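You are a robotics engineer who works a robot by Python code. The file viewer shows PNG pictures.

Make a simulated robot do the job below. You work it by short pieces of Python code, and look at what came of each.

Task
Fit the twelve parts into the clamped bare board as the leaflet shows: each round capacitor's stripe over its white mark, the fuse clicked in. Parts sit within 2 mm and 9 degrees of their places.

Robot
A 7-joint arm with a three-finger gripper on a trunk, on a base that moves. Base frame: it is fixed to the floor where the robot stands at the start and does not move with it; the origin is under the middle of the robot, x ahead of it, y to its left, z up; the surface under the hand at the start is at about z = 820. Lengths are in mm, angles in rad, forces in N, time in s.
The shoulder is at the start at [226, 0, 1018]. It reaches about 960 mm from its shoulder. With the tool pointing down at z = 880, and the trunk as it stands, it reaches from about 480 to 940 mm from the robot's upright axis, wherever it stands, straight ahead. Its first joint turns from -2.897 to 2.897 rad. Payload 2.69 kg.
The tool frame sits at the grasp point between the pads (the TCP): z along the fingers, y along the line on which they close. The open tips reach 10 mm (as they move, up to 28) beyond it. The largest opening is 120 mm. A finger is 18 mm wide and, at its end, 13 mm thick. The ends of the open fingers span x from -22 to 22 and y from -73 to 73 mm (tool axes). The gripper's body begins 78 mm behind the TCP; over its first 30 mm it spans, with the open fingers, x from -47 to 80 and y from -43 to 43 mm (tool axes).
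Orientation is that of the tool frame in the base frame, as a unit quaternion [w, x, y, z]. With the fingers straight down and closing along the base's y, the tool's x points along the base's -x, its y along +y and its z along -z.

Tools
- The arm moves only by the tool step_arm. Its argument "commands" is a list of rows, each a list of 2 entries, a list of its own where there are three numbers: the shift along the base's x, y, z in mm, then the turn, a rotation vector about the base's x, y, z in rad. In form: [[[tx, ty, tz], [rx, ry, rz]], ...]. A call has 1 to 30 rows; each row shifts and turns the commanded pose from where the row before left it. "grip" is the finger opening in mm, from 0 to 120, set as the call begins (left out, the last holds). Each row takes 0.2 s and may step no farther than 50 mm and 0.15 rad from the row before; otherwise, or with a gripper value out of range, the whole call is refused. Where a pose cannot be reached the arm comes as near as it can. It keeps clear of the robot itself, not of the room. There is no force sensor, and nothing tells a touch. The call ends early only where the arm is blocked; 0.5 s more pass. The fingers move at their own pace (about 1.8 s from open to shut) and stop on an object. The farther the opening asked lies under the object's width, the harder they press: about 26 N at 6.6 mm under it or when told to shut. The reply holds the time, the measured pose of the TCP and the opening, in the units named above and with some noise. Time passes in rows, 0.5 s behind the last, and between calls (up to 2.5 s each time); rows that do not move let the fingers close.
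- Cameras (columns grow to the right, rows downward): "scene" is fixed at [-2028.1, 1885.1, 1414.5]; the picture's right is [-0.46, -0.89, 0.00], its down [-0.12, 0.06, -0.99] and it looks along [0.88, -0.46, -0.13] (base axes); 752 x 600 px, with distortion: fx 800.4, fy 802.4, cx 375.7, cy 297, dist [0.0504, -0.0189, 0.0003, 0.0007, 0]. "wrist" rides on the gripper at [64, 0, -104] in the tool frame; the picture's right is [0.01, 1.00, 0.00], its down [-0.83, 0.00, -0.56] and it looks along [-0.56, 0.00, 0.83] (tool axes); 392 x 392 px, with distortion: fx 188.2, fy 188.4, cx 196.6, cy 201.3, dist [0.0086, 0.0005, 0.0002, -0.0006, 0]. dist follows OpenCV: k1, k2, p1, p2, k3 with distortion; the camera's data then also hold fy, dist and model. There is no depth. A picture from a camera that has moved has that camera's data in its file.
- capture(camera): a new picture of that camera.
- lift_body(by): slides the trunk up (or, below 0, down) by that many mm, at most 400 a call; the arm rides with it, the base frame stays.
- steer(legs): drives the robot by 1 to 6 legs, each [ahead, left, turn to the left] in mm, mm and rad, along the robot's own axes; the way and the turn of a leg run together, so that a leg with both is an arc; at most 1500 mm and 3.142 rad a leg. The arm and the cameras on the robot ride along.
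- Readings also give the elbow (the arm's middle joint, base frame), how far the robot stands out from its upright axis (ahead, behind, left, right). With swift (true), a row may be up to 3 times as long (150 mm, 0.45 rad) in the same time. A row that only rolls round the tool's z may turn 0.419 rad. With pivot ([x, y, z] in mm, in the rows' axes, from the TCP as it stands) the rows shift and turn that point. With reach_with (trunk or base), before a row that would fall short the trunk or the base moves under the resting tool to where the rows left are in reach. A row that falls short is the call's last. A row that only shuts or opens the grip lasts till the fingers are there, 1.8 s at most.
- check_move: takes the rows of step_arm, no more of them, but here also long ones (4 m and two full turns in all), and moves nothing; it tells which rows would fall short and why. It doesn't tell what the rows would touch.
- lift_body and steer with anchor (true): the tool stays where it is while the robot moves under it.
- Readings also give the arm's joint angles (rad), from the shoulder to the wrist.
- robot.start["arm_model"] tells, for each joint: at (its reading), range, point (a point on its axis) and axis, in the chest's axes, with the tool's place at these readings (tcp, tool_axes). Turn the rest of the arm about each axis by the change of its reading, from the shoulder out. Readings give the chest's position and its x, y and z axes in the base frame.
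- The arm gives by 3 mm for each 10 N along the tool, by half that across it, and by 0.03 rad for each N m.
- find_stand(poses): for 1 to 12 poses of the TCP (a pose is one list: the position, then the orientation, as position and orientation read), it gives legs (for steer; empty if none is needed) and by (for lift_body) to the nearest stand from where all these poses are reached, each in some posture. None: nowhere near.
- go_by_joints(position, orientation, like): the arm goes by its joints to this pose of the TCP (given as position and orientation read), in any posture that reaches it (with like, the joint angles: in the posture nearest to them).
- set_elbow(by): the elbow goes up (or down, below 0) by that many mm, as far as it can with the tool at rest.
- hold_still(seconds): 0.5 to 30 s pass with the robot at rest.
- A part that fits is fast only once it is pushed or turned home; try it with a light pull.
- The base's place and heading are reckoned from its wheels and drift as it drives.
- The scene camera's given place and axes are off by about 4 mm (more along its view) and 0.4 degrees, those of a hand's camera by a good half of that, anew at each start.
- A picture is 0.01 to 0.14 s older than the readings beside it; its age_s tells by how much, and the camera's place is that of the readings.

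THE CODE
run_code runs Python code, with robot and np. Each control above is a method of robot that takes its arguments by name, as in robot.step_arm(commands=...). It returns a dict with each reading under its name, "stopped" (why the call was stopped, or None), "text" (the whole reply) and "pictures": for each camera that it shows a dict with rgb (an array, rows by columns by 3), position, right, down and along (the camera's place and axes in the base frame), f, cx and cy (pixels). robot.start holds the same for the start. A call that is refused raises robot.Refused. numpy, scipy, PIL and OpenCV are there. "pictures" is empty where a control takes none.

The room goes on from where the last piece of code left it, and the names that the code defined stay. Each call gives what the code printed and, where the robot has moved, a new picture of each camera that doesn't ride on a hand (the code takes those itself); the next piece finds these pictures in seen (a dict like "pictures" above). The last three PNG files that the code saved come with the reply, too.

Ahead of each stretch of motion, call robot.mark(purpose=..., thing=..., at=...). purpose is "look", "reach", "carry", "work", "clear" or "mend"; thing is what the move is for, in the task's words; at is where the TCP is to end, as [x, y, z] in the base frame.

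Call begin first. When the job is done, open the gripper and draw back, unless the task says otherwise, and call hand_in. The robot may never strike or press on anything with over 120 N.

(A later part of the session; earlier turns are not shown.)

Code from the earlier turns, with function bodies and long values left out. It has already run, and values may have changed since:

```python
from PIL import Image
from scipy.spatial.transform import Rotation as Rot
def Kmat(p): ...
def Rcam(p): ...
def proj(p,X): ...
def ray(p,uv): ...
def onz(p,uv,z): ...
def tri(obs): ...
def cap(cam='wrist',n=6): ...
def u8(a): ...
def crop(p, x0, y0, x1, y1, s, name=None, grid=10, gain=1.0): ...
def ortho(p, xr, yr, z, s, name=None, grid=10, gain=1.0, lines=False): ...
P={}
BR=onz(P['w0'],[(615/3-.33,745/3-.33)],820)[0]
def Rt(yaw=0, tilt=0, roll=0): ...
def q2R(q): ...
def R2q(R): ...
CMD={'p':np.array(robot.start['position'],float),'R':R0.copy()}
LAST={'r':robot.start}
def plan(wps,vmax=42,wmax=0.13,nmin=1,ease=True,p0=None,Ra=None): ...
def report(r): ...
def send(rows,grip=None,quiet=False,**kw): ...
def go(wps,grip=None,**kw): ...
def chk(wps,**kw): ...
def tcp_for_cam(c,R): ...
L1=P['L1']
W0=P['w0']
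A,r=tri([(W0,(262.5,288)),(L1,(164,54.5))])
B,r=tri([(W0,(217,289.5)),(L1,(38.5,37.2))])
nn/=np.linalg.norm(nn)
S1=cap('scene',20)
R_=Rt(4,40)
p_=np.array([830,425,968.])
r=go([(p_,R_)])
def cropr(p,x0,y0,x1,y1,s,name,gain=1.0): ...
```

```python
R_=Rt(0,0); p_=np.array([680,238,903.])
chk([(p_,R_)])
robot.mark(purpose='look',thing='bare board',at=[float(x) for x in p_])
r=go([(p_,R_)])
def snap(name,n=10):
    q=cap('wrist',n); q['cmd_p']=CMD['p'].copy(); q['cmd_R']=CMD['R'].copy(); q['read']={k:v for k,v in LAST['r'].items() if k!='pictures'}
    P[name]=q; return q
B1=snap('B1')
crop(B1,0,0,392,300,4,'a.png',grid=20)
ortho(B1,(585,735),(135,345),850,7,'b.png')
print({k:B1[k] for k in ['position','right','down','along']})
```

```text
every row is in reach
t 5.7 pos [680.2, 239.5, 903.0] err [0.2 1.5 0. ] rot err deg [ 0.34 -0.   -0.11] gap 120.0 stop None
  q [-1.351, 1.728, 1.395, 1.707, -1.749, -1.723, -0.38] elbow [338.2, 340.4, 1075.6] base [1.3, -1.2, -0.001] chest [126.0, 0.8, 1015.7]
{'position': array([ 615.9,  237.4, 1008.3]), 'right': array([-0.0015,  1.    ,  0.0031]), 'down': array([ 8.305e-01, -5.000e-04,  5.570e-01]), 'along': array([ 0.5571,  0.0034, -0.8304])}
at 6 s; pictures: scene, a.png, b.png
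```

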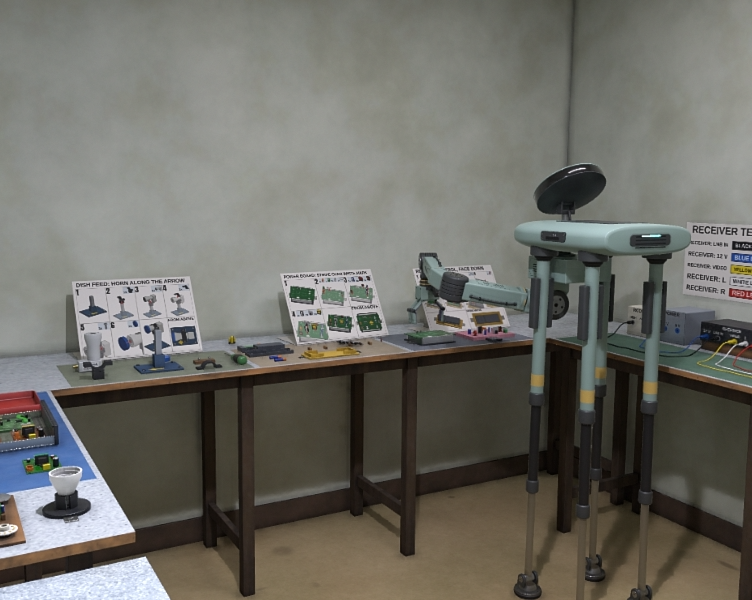

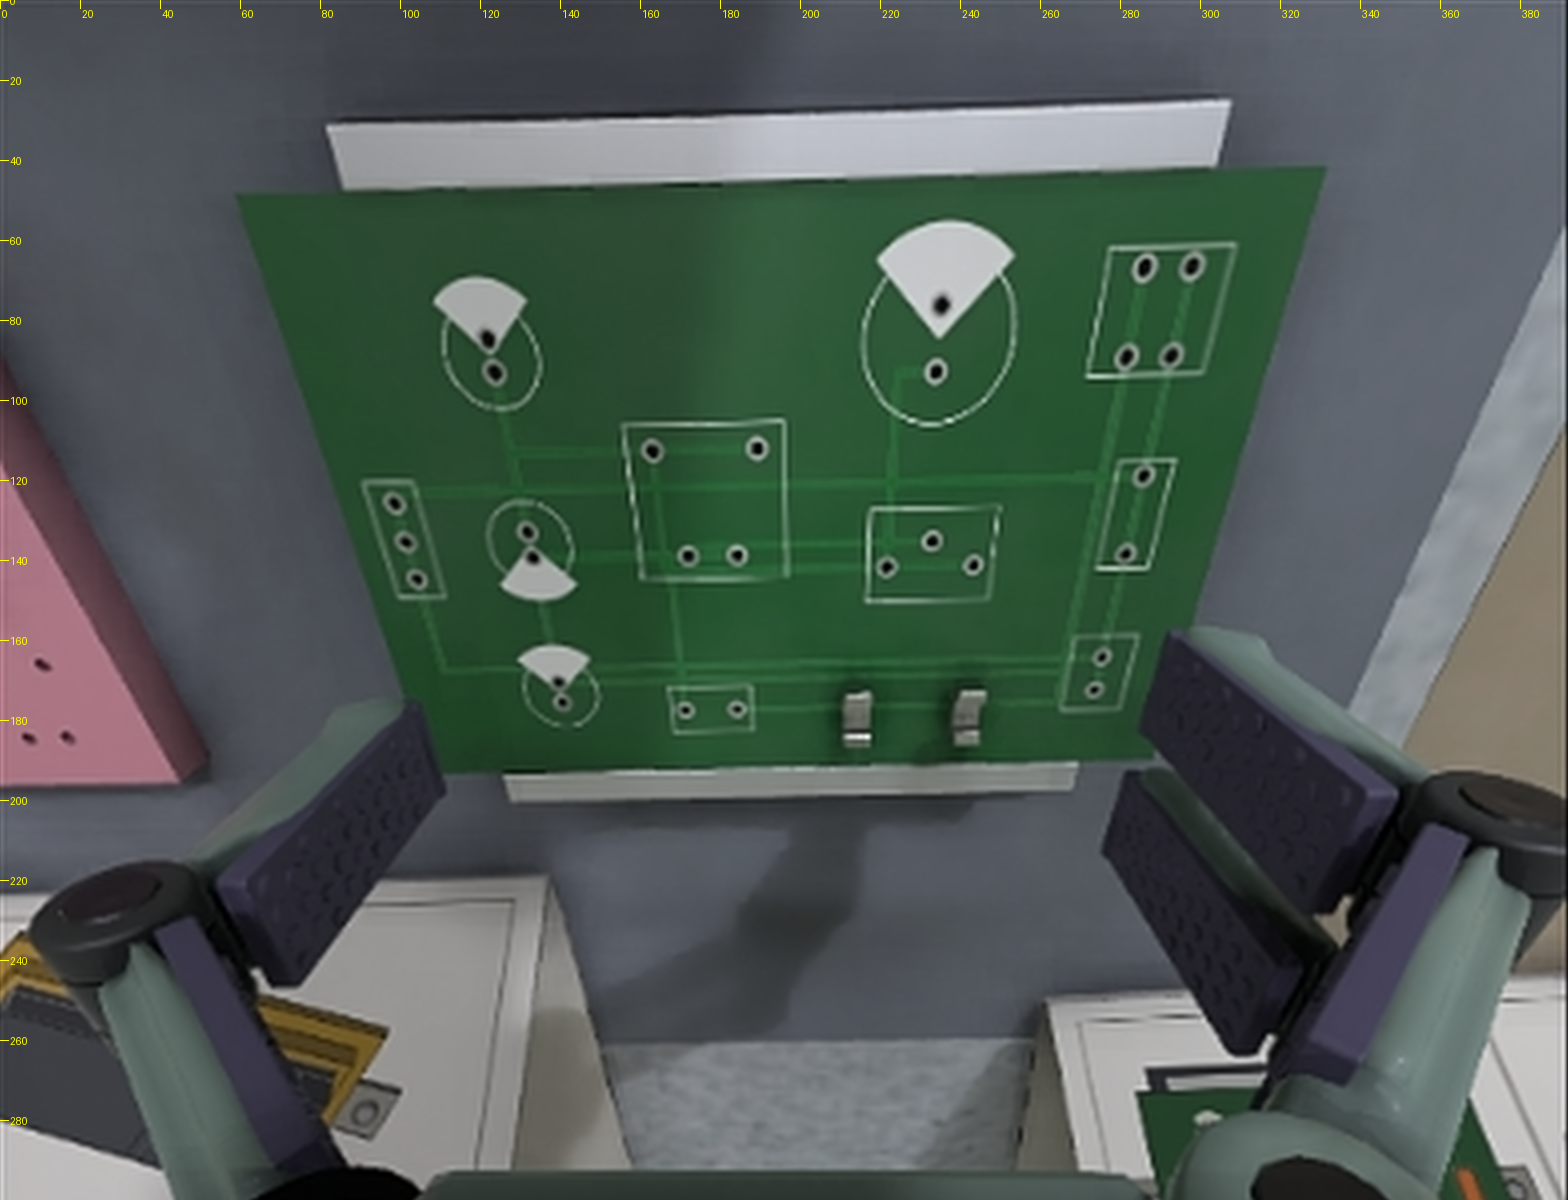

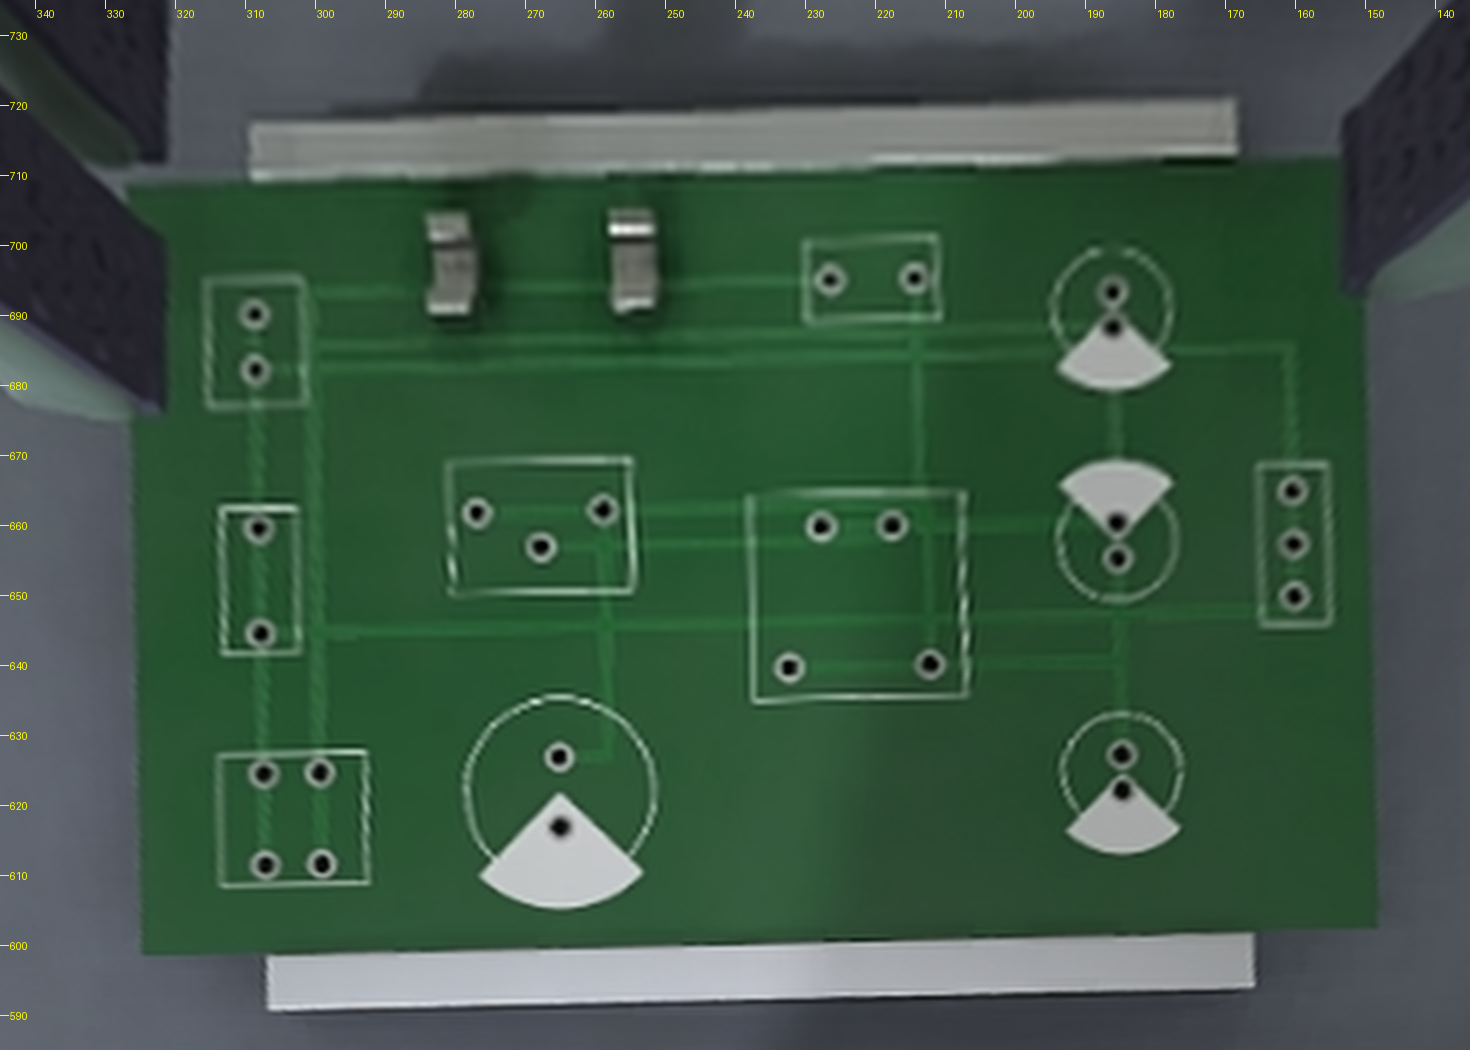

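```python
ps=[robot.capture(camera='wrist') for i in range(4)]
for x in ps: print(x['pictures']['wrist']['position'],x['pictures']['wrist']['right'],x['pictures']['wrist']['along'],x['pictures']['wrist']['age_s'],list(x.keys()))
print(np.std([x['pictures']['wrist']['rgb'].astype(float) for x in ps],0).mean())
R_=Rt(0,0); p_=np.array([665,-40,920.])
chk([(p_,R_)])
robot.mark(purpose='reach',thing='orange film capacitor',at=[float(x) for x in p_])
r=go([((672,150,920),R_),(p_,R_)])
T1=snap('T1')
crop(T1,0,0,392,300,4,'a.png',grid=20)
ortho(T1,(520,780),(-200,110),835,5,'b.png')
print({k:T1[k] for k in ['position','right','down','along']})
```

```text
[ 615.9  237.4 1008.3] [-0.0015  1.      0.0031] [ 0.5571  0.0034 -0.8304] 0.095 ['stopped', 'text', 'taken', 'pictures']
[ 615.9  237.4 1008.3] [-0.0015  1.      0.0031] [ 0.5571  0.0034 -0.8304] 0.095 ['stopped', 'text', 'taken', 'pictures']
[ 615.9  237.4 1008.3] [-0.0015  1.      0.0031] [ 0.5571  0.0034 -0.8304] 0.095 ['stopped', 'text', 'taken', 'pictures']
[ 615.9  237.4 1008.3] [-0.0015  1.      0.0031] [ 0.5571  0.0034 -0.8304] 0.095 ['stopped', 'text', 'taken', 'pictures']
4.453422158980215
every row is in reach
t 7.8 pos [664.6, -39.3, 922.8] err [-0.4  0.7  2.8] rot err deg [ 0.34  0.   -0.11] gap 120.0 stop None
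  q [-0.929, 1.848, 1.379, 1.948, -1.899, -1.644, -1.056] elbow [459.6, 255.5, 1123.0] base [1.3, -1.2, -0.001] chest [126.4, -1.1, 1016.6]
{'position': array([ 601.7,  -41.5, 1028.7]), 'right': array([-0.0029,  1.    ,  0.0029]), 'down': array([8.319e-01, 8.000e-04, 5.549e-01]), 'along': array([ 0.5549,  0.0041, -0.8319])}
at 8 s; pictures: scene, a.png, b.png
```

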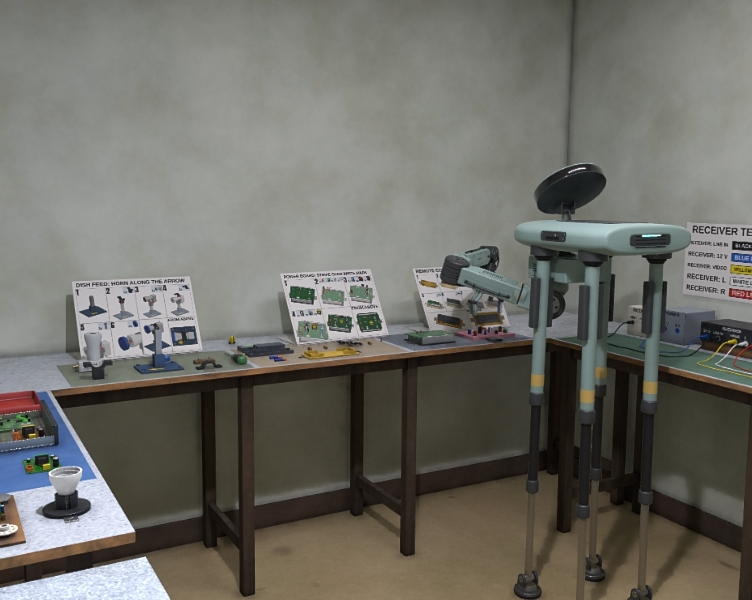

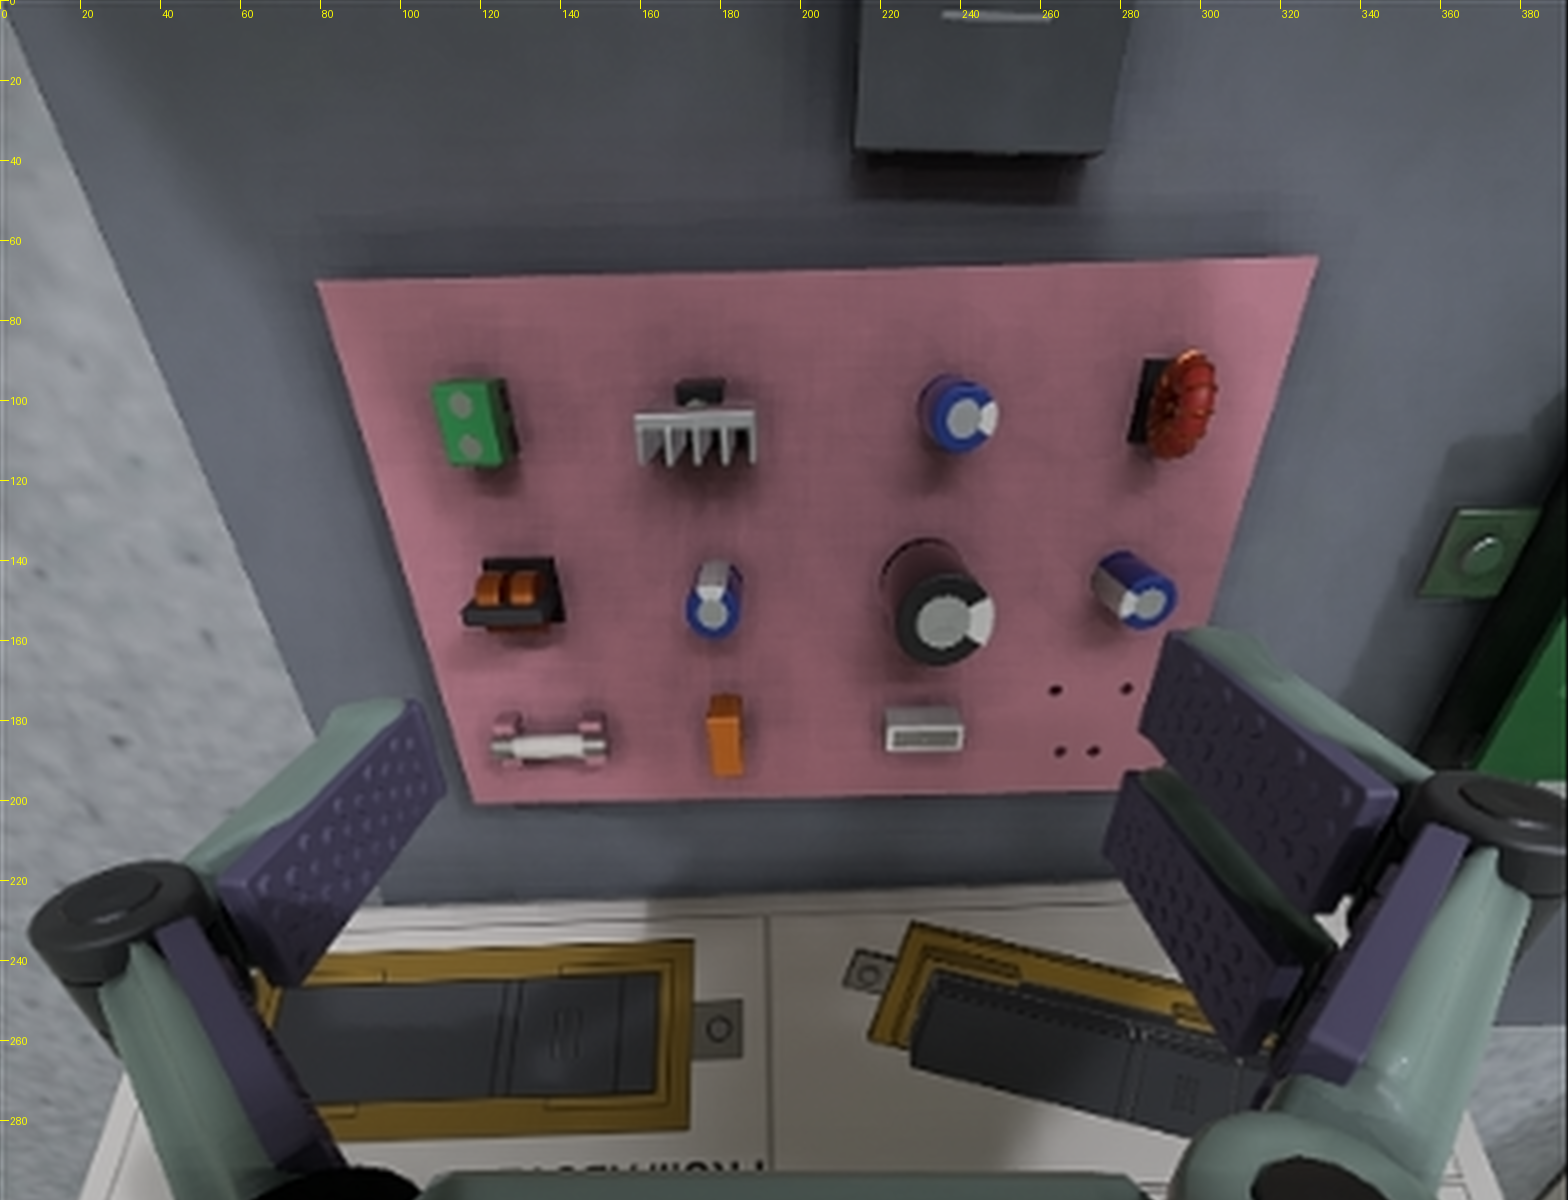

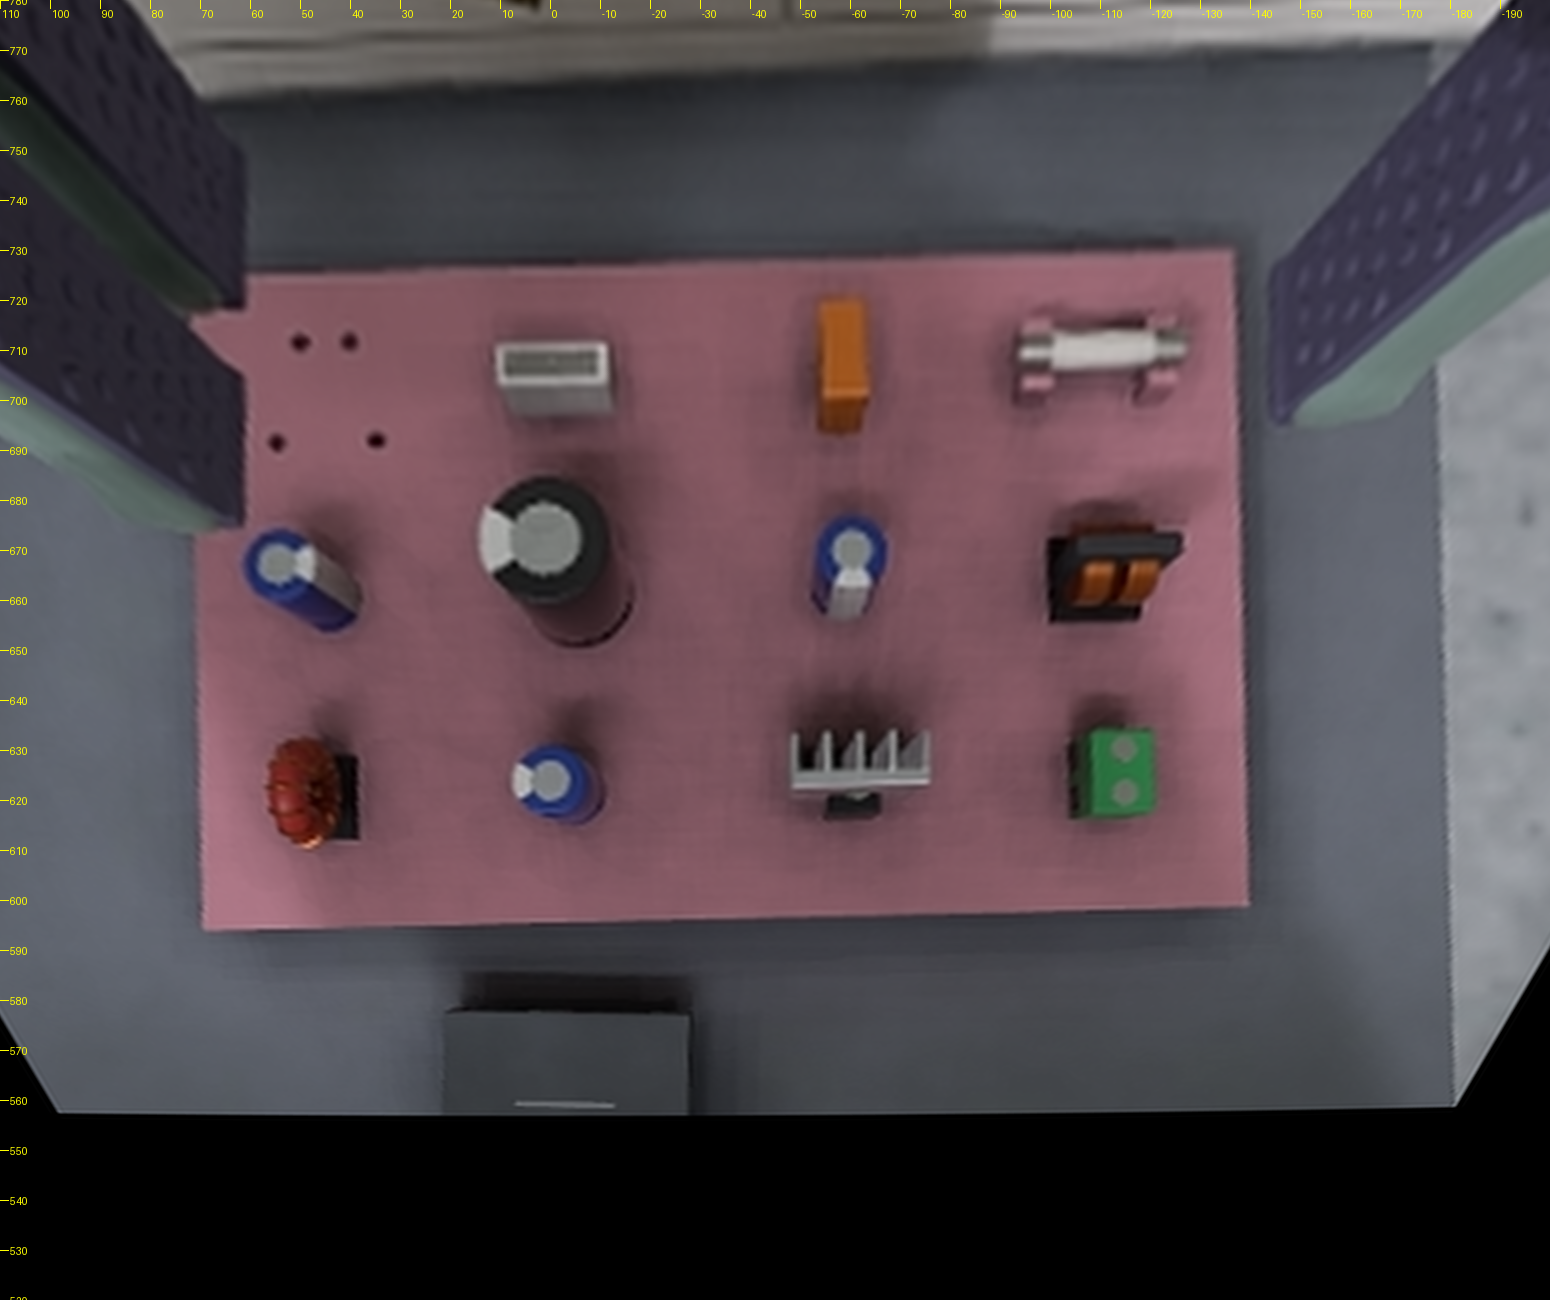

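```python
from scipy.optimize import least_squares
from scipy import ndimage as ndi
def gray(p): 
    if 'g' not in p: p['g']=(p['rgb'].astype(np.float32)@np.array([0.4,0.2,0.4],np.float32))
    return p['g']
def samp(p,X,ch=None):
    uv=proj(p,X); im=gray(p) if ch is None else p['rgb'][...,ch]
    return ndi.map_coordinates(im,[uv[:,1],uv[:,0]],order=3,mode='nearest')
def fit_hole(p,c,z,ring=True,rad=3.0):
    # fit blurred dark dot (+ bright ring) to the raw pixels; returns centre on plane z and pixel
    uv0=proj(p,[c[0],c[1],z])[0]
    U,V=np.meshgrid(np.arange(int(uv0[0])-9,int(uv0[0])+10),np.arange(int(uv0[1])-9,int(uv0[1])+10))
    uv=np.c_[U.ravel(),V.ravel()]; uv=uv[(uv>=0).all(1)&(uv<392).all(1)]
    X=onz(p,uv,z)[:,:2]; m=np.linalg.norm(X-np.array(c[:2]),axis=1)<rad
    if m.sum()<10: return None
    X=X[m]; val=gray(p)[uv[m,1],uv[m,0]]
    from scipy.special import erf
    def f(a,ret=False):
        r=np.linalg.norm(X-a[:2],axis=1); s=abs(a[2])+1e-3
        d1=0.5*(1-erf((r-1.15)/s)); cols=[np.ones(len(r)),d1]
        if ring: cols.append(0.5*(1-erf((r-2.0)/s)))
        A=np.stack(cols,1); w=np.linalg.lstsq(A,val,rcond=None)[0]
        return (w,A@w-val) if ret else A@w-val
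    s=least_squares(f,[c[0],c[1],0.6]); w,e=f(s.x,True)
    return s.x[:2],proj(p,[s.x[0],s.x[1],z])[0],1-e.var()/val.var(),w
def o2w(px,py): return (735-py/7,345-px/7)
H0={'term':[(254,314),(255,370)],'orange':[(258,528),(261,633)],'cm':[(263,773),(320,772),(265,865),(322,864)],'big':[(559,757),(560,827)],
'hs':[(477,513),(603,510),(541,546)],'tor':[(830,280),(915,278)],'tr':[(821,526),(892,525),(789,667),(930,664)],
'b1':[(1112,291),(1113,327)],'b2':[(1117,523),(1118,558)],'b3':[(1121,754),(1122,790)],'hdr':[(1292,491),(1293,544),(1294,596)]}
HB={};HBuv={}
for k,v in H0.items():
    HB[k]=[];HBuv[k]=[]
    for i,px in enumerate(v):
        onwhite=(k,i) in [('big',1),('b1',1),('b2',0),('b3',1)]
        r=fit_hole(B1,o2w(*px),850,ring=not onwhite,rad=1.9 if onwhite else 2.9)
        HB[k].append(r[0]);HBuv[k].append(r[1])
th=np.radians(1.17);Rb=np.array([[np.cos(th),-np.sin(th)],[np.sin(th),np.cos(th)]])
cor=onz(B1,[(59,48.5),(331.5,41.6)],850);print(cor)
c0=np.array([655.8,237.8])
for k in HB: print(k,np.round((np.array(HB[k])-c0)@Rb,2).tolist())
crop(T1,100,80,200,200,12,'a.png',gain=1.4); crop(T1,210,80,310,200,12,'b.png',gain=1.4); crop(B1,200,160,260,200,22,'c.png',grid=5,gain=1.3)
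```

```text
[[602.52590476 148.51320396 850.        ]
 [598.64948552 324.6473069  850.        ]]
term [[35.78, 70.16], [27.79, 70.17]]
orange [[5.19, 70.19], [-9.86, 70.2]]
cm [[-29.86, 70.18], [-29.83, 62.17], [-42.94, 70.19], [-42.92, 62.15]]
big [[-28.33, 27.94], [-38.35, 28.01]]
hs [[6.78, 38.99], [6.83, 20.96], [1.73, 29.93]]
tor [[39.0, -12.15], [39.01, -24.26]]
tr [[3.8, -10.15], [3.76, -20.27], [-16.24, -5.17], [-16.15, -25.3]]
b1 [[36.36, -52.28], [31.6, -52.37]]
b2 [[3.48, -52.39], [-1.57, -52.44]]
b3 [[-29.64, -52.42], [-34.73, -52.41]]
hdr [[7.53, -77.54], [-0.04, -77.57], [-7.52, -77.55]]
at 8 s; pictures: a.png, b.png, c.png
```

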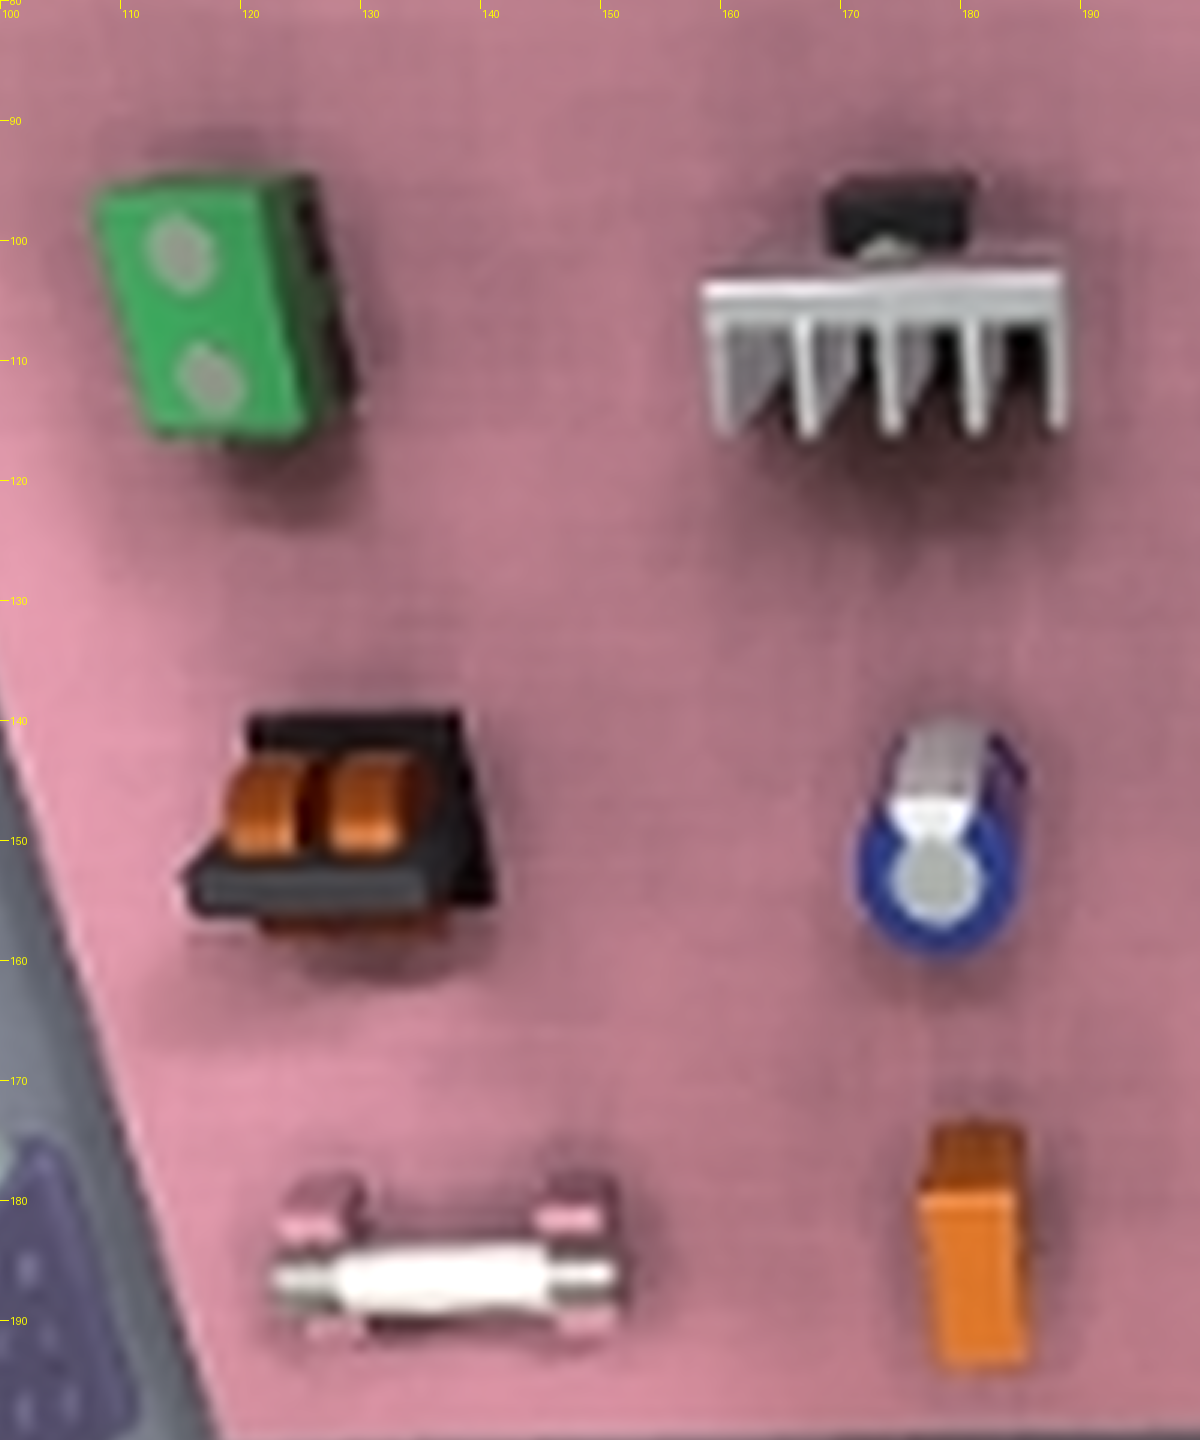

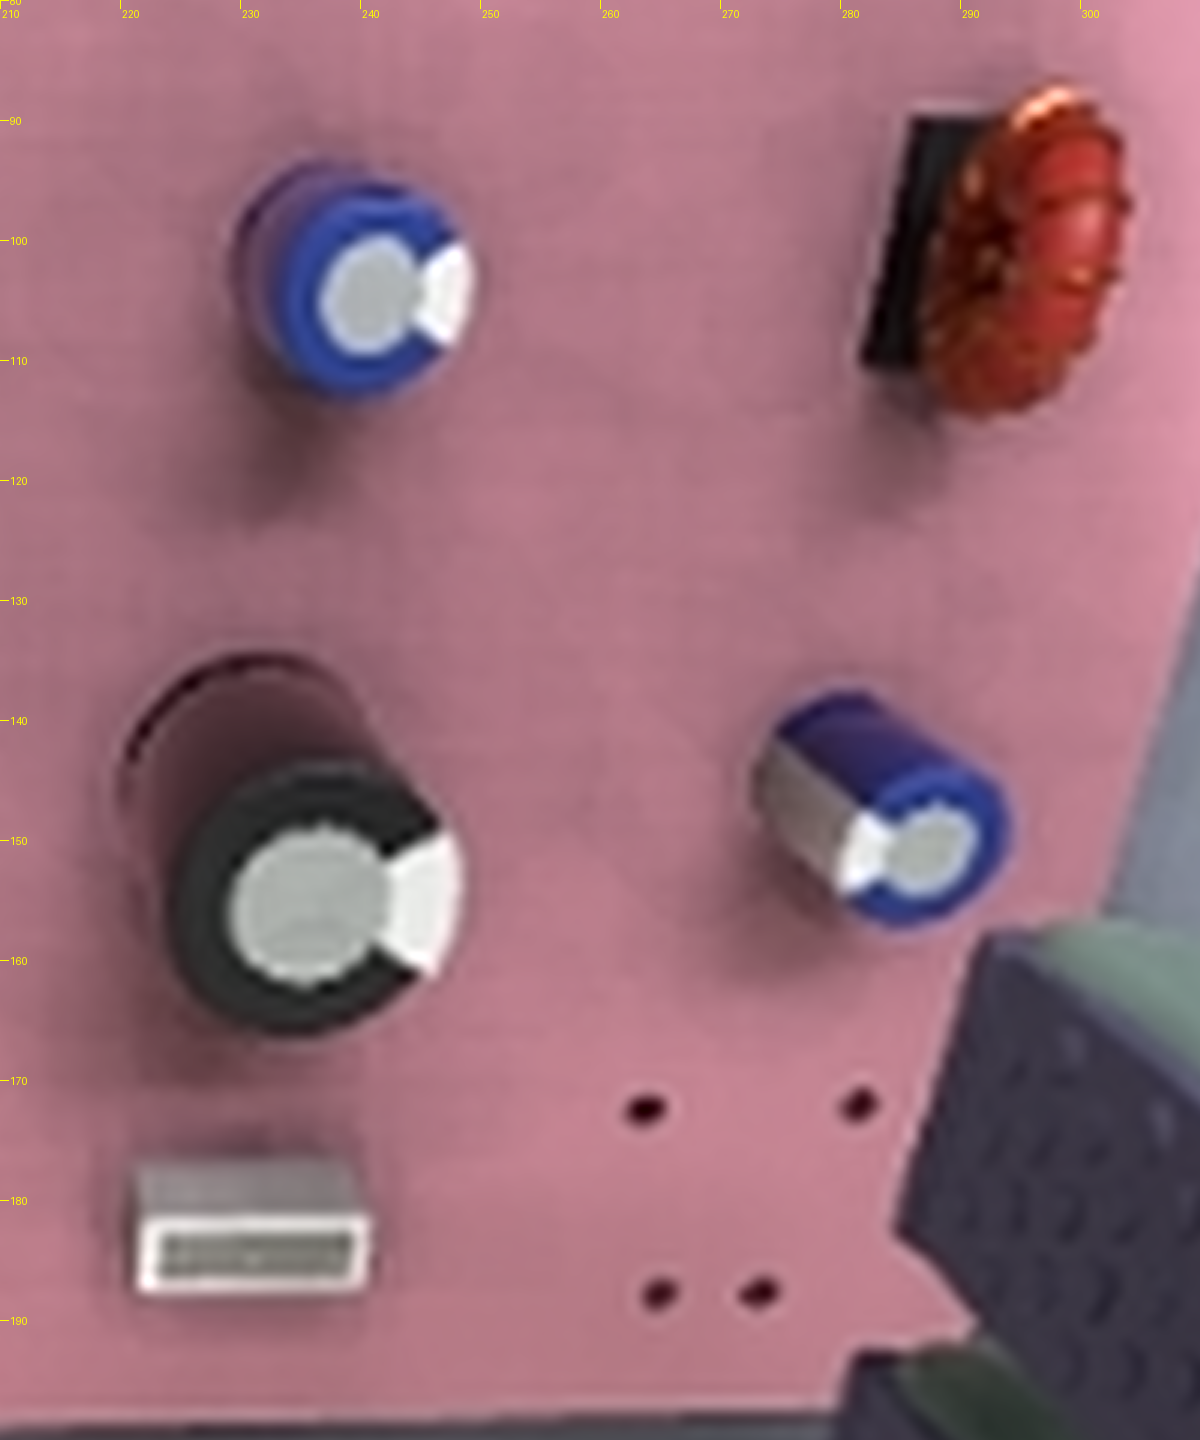

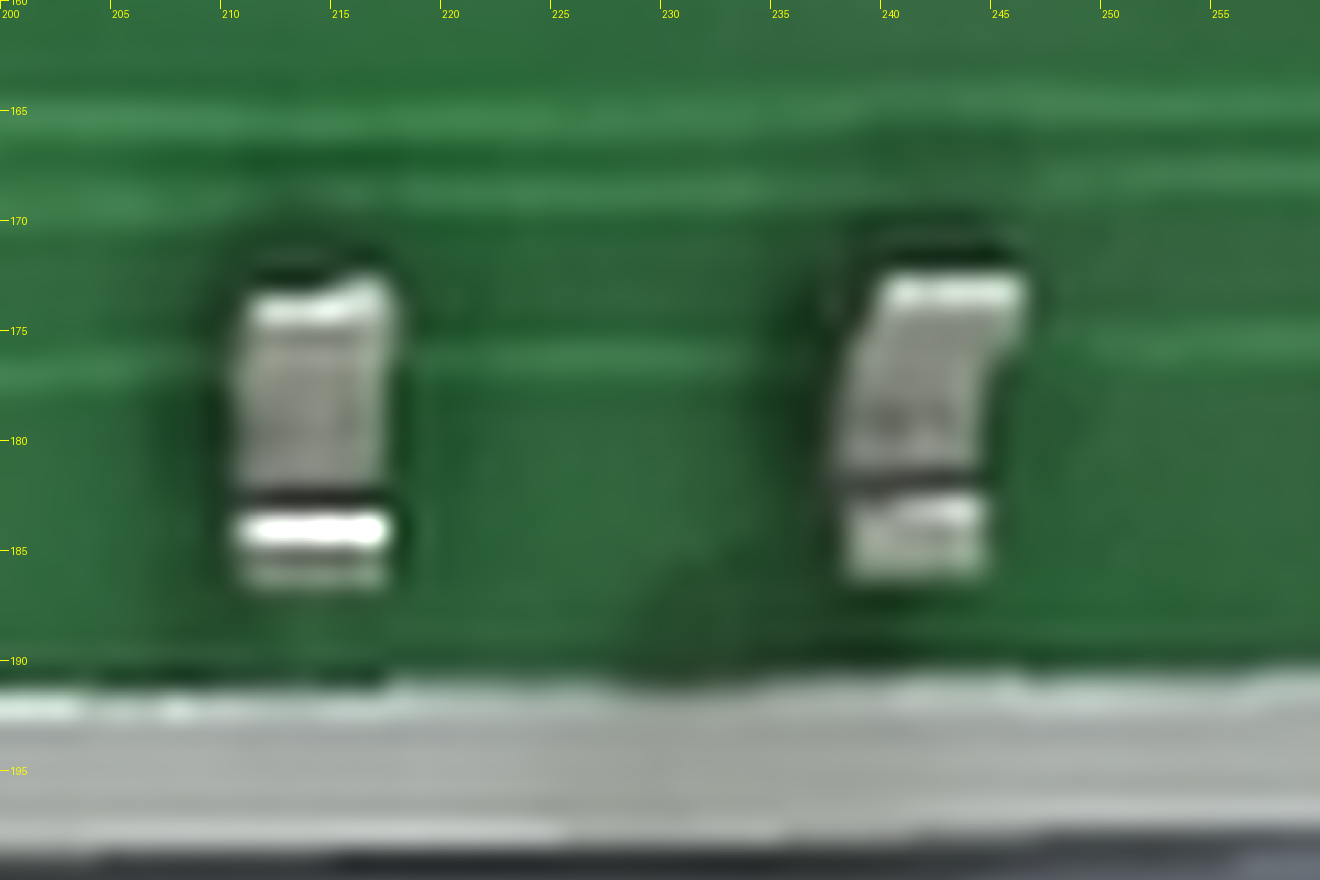

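```python
BM={'term':[(36,70),(28,70)],'orange':[(5.5,70),(-9.5,70)],'cm':[(-29.5,70),(-29.5,62),(-42.5,70),(-42.5,62)],'big':[(-28,28),(-38,28)],
'hs':[(7,39),(7,21),(2,30)],'tor':[(39,-12),(39,-24)],'tr':[(4,-10),(4,-20),(-16,-5),(-16,-25)],'b1':[(36.5,-52),(31.5,-52)],'b2':[(3.5,-52),(-1.5,-52)],'b3':[(-29.5,-52),(-34.5,-52)],'hdr':[(7.5,-77),(0,-77),(-7.5,-77)]}
def withpose(p,pos,Rc):
    q=dict(p); q['position']=np.array(pos,float); q['right'],q['down'],q['along']=Rc[0],Rc[1],Rc[2]; return q
def moved(p,a):  # a: dpos, rotvec (world axes)
    return withpose(p,p['position']+a[:3],Rcam(p)@Rot.from_rotvec(a[3:6]).as_matrix().T)
def Rz(d): return Rot.from_euler('z',d,degrees=True).as_matrix()
def tolocal(p,o,yaw): return withpose(p,Rz(yaw).T@(p['position']-o),Rcam(p)@Rz(yaw))
def pnp(p,X,uv,rotprior=None,verbose=True):
    X=np.array(X,float);uv=np.array(uv,float)
    def f(a):
        r=(proj(moved(p,a),X)-uv).ravel()/0.15
        if rotprior: r=np.r_[r,a[3:6]/np.radians(rotprior)]
        return r
    s=least_squares(f,np.zeros(6),loss='soft_l1',x_scale=[1,1,1,.01,.01,.01]); q=moved(p,s.x)
    res=proj(q,X)-uv
    if verbose: print('pnp n',len(X),'rms',np.round(np.sqrt((res**2).mean()),3),'dpos',np.round(s.x[:3],2),'drot',np.round(np.degrees(s.x[3:]),2))
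    return q,res
BO=np.array([655.6,237.6,850.8]);BY=1.17
X=[(x,y,0) for k in BM for x,y in BM[k]];uv=[u for k in BM for u in HBuv[k]]
B1b,res=pnp(tolocal(B1,BO,BY),X,uv);print(np.round(res,2).tolist())
print(onz(B1b,[(59,48.5),(331.5,41.6)],0))
# w0 against board
W0b=tolocal(W0,BO,BY)
for z in [0]:
    ortho(W0b,(-70,70),(-100,100),0,7,'a.png')
ortho(B1b,(-70,70),(-100,100),0,7,'b.png')
```

```text
pnp n 28 rms 0.06 dpos [-0.46 -0.17 -0.08] drot [ 0.06 -0.22 -0.08]
[[-0.02, 0.03], [-0.02, 0.02], [-0.06, 0.07], [-0.06, 0.08], [-0.0, -0.04], [-0.04, -0.07], [-0.03, -0.03], [-0.02, -0.03], [0.05, 0.01], [-0.07, -0.04], [0.06, 0.03], [0.01, 0.0], [0.08, 0.08], [0.03, -0.03], [0.1, -0.02], [-0.02, 0.09], [0.07, 0.16], [-0.01, 0.04], [0.02, -0.05], [0.03, 0.18], [0.05, -0.07], [0.0, -0.05], [0.05, -0.01], [-0.09, -0.1], [-0.11, -0.02], [0.03, -0.03], [0.06, 0.02], [-0.03, -0.06]]
[[-54.76932406 -87.40045444   0.        ]
 [-54.82168714  87.73222945   0.        ]]
at 8 s; pictures: a.png, b.png
```

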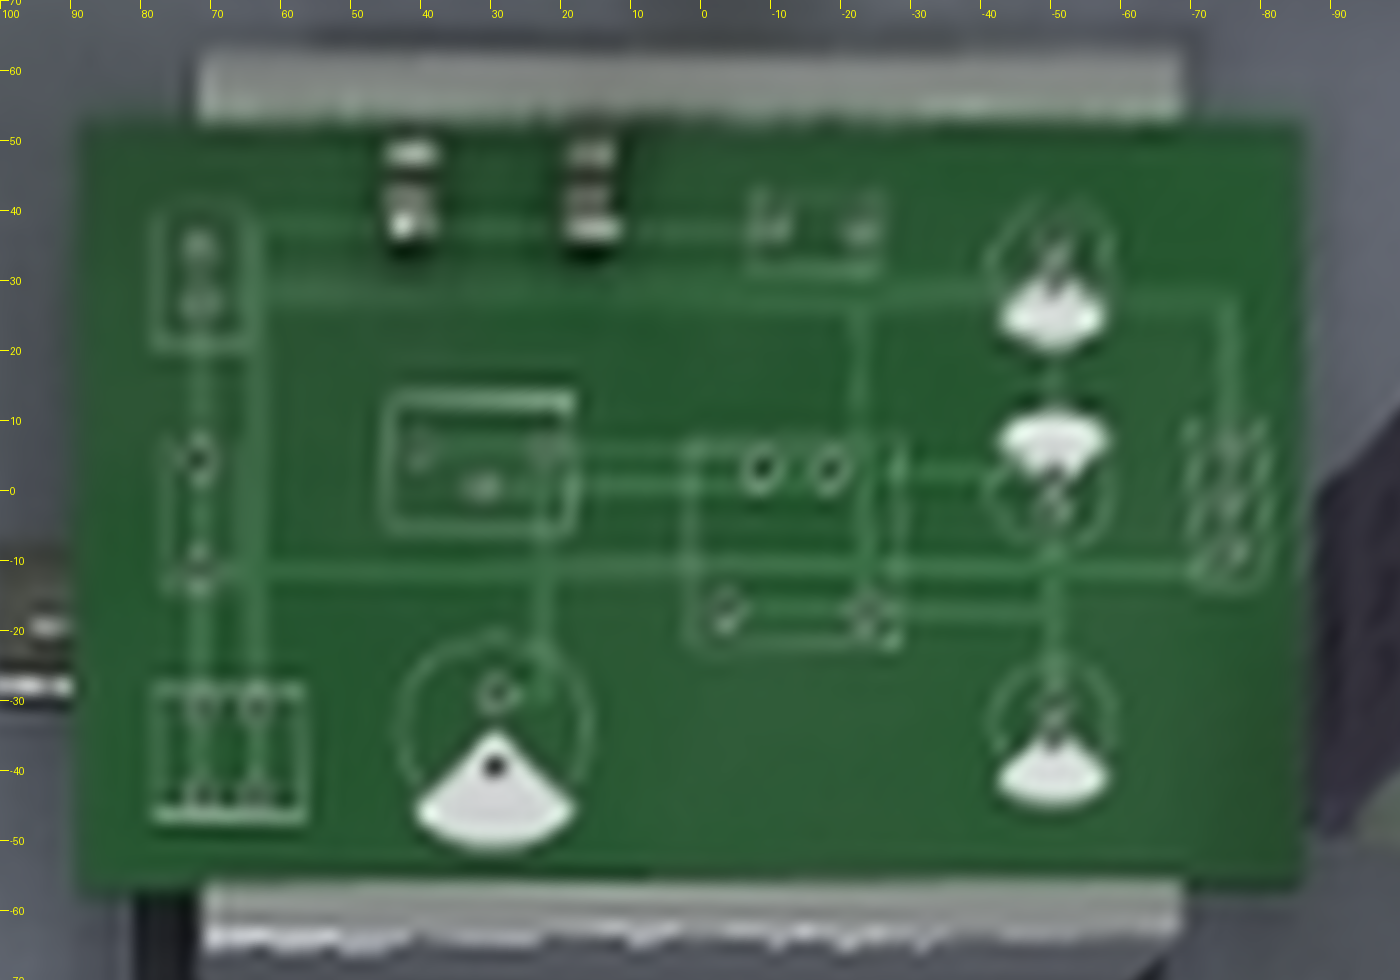

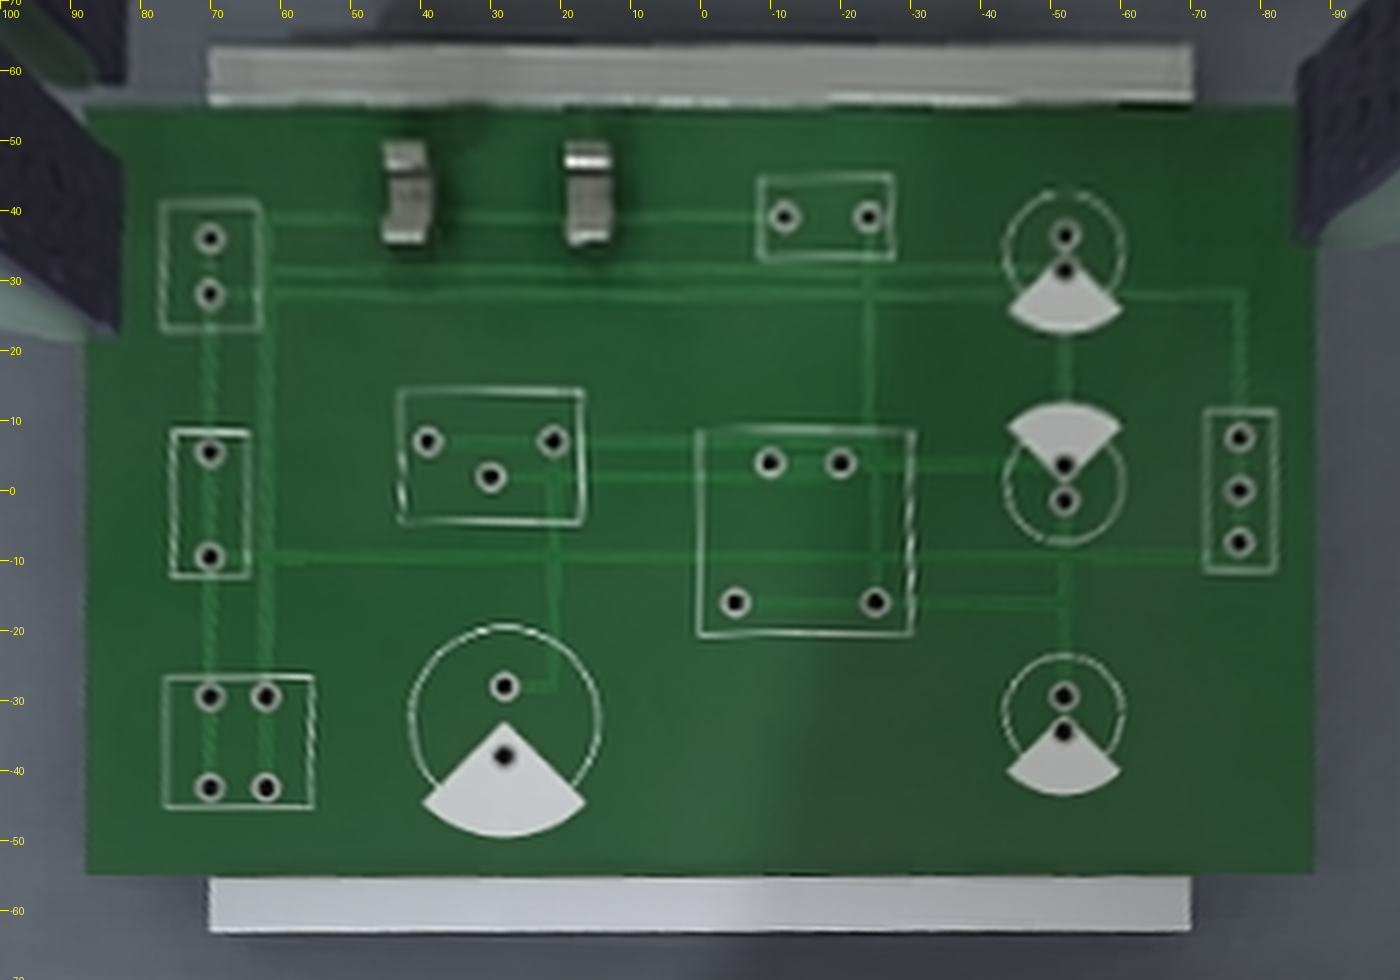

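```python
def rgbat(p,uv):
    uv=np.asarray(uv); sh=uv.shape[:-1]; u=uv.reshape(-1,2)
    if 'spl' not in p: p['spl']=[ndi.spline_filter(p['rgb'][...,c].astype(float),3) for c in range(3)]
    return np.stack([ndi.map_coordinates(p['spl'][c],[u[:,1],u[:,0]],order=3,prefilter=False,mode='nearest') for c in range(3)],1).reshape(sh+(3,))
def ispink(c): return (c[...,0]>c[...,1]*1.25)&(c[...,0]>c[...,2]*1.12)&(c[...,2]>c[...,1]*1.0)&(c[...,0]>70)
def isgreen(c): return (c[...,1]>c[...,0]*1.4)&(c[...,1]>c[...,2]*1.25)
def isbluegrey(c): return (c[...,2]>=c[...,0]*1.02)&(c[...,1]>=c[...,0]*0.99)&(c[...,2]>=c[...,1]*1.0)
def edge_meas(p,Xs,Ts,Ns,rng=2.5,inside=None,outside=None,minc=12):
    # Xs points, Ts tangents, Ns outward dirs (3D). returns idx, measured uv, image normals
    u0=proj(p,Xs); t=proj(p,Xs+0.2*Ts)-u0; t/=np.linalg.norm(t,axis=1,keepdims=True)
    n=np.c_[-t[:,1],t[:,0]]; sg=np.sign(((proj(p,Xs+0.2*Ns)-u0)*n).sum(1)); n*=sg[:,None]
    s=np.arange(-rng-2,rng+2.01,0.1)
    ok=((u0>4)&(u0<387)).all(1)&(u0[:,1]<288)&(((Xs-p['position'])@Rcam(p)[2])>20)
    C=rgbat(p,np.clip(u0[:,None,:]+s[None,:,None]*n[:,None,:],0,391))
    G=np.linalg.norm(C[:,10:]-C[:,:-10],axis=2); sc=s[5:-5]
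    out=[];idx=[]
    for i in np.where(ok)[0]:
        g=G[i].copy(); g[np.abs(sc)>rng]=0; j=g.argmax()
        if abs(sc[j])>rng-0.15 or g[j]<minc: continue
        a=C[i,max(j+5-18,0)];b=C[i,min(j+5+18,len(s)-1)]
        if inside is not None and not inside(a): continue
        if outside is not None and not outside(b): continue
        w=np.clip(G[i,max(j-8,0):j+9]-0.6*g[j],0,None); so=(w*sc[max(j-8,0):j+9]).sum()/w.sum()
        out.append(u0[i]+so*n[i]);idx.append(i)
    idx=np.array(idx,int)
    return idx,np.array(out).reshape(-1,2),n[idx]
def rect_pts(hx,hy,z=0,step=3,c=(0,0),sides='nflr',m=2):
    Xs=[];Ts=[];Ns=[];tag=[]
    for sd in sides:
        if sd in 'nf':
            sg=-1 if sd=='n' else 1
            for y in np.arange(-hy+m,hy-m+.01,step): Xs.append((c[0]+sg*hx,c[1]+y,z));Ts.append((0,1,0));Ns.append((sg,0,0));tag.append(sd)
        else:
            sg=-1 if sd=='r' else 1
            for x in np.arange(-hx+m,hx-m+.01,step): Xs.append((c[0]+x,c[1]+sg*hy,z));Ts.append((1,0,0));Ns.append((0,sg,0));tag.append(sd)
    return np.array(Xs,float),np.array(Ts,float),np.array(Ns,float),np.array(tag)
# w0 refine against board edges + marks
def refine_edges(q,Xs,Ts,Ns,pts=None,inside=None,outside=None,rngs=(3,1.5),rotprior=0.3,verbose=True):
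    q0=q;a=np.zeros(6)
    for rg in rngs:
        idx,uv,n=edge_meas(q,Xs,Ts,Ns,rg,inside,outside)
        def f(a):
            qq=moved(q0,a); r=((proj(qq,Xs[idx])-uv)*n).sum(1)/0.4
            if pts is not None and len(pts[0]): r=np.r_[r,(proj(qq,pts[0])-pts[1]).ravel()/0.1]
            return np.r_[r,a[3:]/np.radians(rotprior),a[:3]/5]
        s=least_squares(f,a,loss='soft_l1',x_scale=[1,1,1,.01,.01,.01]);a=s.x;q=moved(q0,a)
    if verbose: print('edges',len(idx),'rms',np.round(np.sqrt((s.fun[:len(idx)]**2).mean())*.4,2),'dpos',np.round(a[:3],2),'drot',np.round(np.degrees(a[3:]),2))
    return q
Xs,Ts,Ns,tag=rect_pts(55,87.5)
pts=[];
for k,i in [('big',0),('big',1),('tr',0),('tr',1),('tr',2),('tr',3),('orange',0)]:
    r=fit_hole(W0b,np.array(BM[k][i])+[-1,1.5],0,ring=(k,i)!=('big',1),rad=4); pts.append((BM[k][i]+(0,),r[1])); print(k,np.round(r[0]-BM[k][i],2),round(r[2],2))
W0b2=refine_edges(W0b,Xs,Ts,Ns,pts=(np.array([x[0] for x in pts],float),np.array([x[1] for x in pts])),inside=isgreen)
idx,uv,n=edge_meas(B1b,Xs,Ts,Ns,1.5,isgreen)
Xm=onz(B1b,uv,0)
for sd in 'nflr': m=tag[idx]==sd; print(sd,m.sum(),np.round(np.median(Xm[m,0 if sd in 'nf' else 1]),2))
def toworld(p,o,yaw): return withpose(p,Rz(yaw)@p['position']+o,Rcam(p)@Rz(yaw).T)
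W0r=toworld(W0b2,BO,BY);B1r=toworld(B1b,BO,BY)
# tray holes in B1 and T1
for p_,uvs in [(B1r,[(10.3,166),(7,184.5),(16.8,184.2)]),(T1,[(263.8,172.4),(281.6,172),(265,187.8),(273.3,187.6)])]:
    for z in [833,835]:
        print(z,[np.round(fit_hole(p_,onz(p_,[u],z)[0],z,ring=False)[0],2).tolist() for u in uvs])
print(tri([(W0r,(63.5,162.3)),(T1,(329.4,64))]))
print(tri([(B1r,(45,195.6)),(T1,(329.4,64))])[0])
```

```text
big [-1.45  1.22] 0.95
big [-1.66  1.16] 0.94
tr [-1.24  1.72] 0.86
tr [-1.01  1.38] 0.91
tr [-1.29  1.66] 0.78
tr [-1.36  1.2 ] 0.71
orange [-1.1   1.02] 0.97
edges 179 rms 0.31 dpos [-3.37 -2.1  -5.57] drot [ 0.05 -1.13 -0.03]
n 57 -55.25
f 57 55.04
l 25 87.87
r 30 -87.85
833 [[691.68, 54.79], [712.16, 40.11], [711.86, 50.11]]
835 [[690.81, 56.88], [711.05, 42.36], [710.76, 52.25]]
833 [[692.91, 35.57], [692.42, 55.67], [712.79, 40.99], [712.63, 50.99]]
835 [[691.98, 34.78], [691.49, 54.68], [711.65, 40.15], [711.51, 50.04]]
(array([594.32185605,  72.07677629, 830.46566794]), [array([-0.18, -0.26]), array([0.03, 0.68])])
[648.10826811  85.24456332 860.09346807]
at 8 s; pictures: none, as the robot has not moved
```

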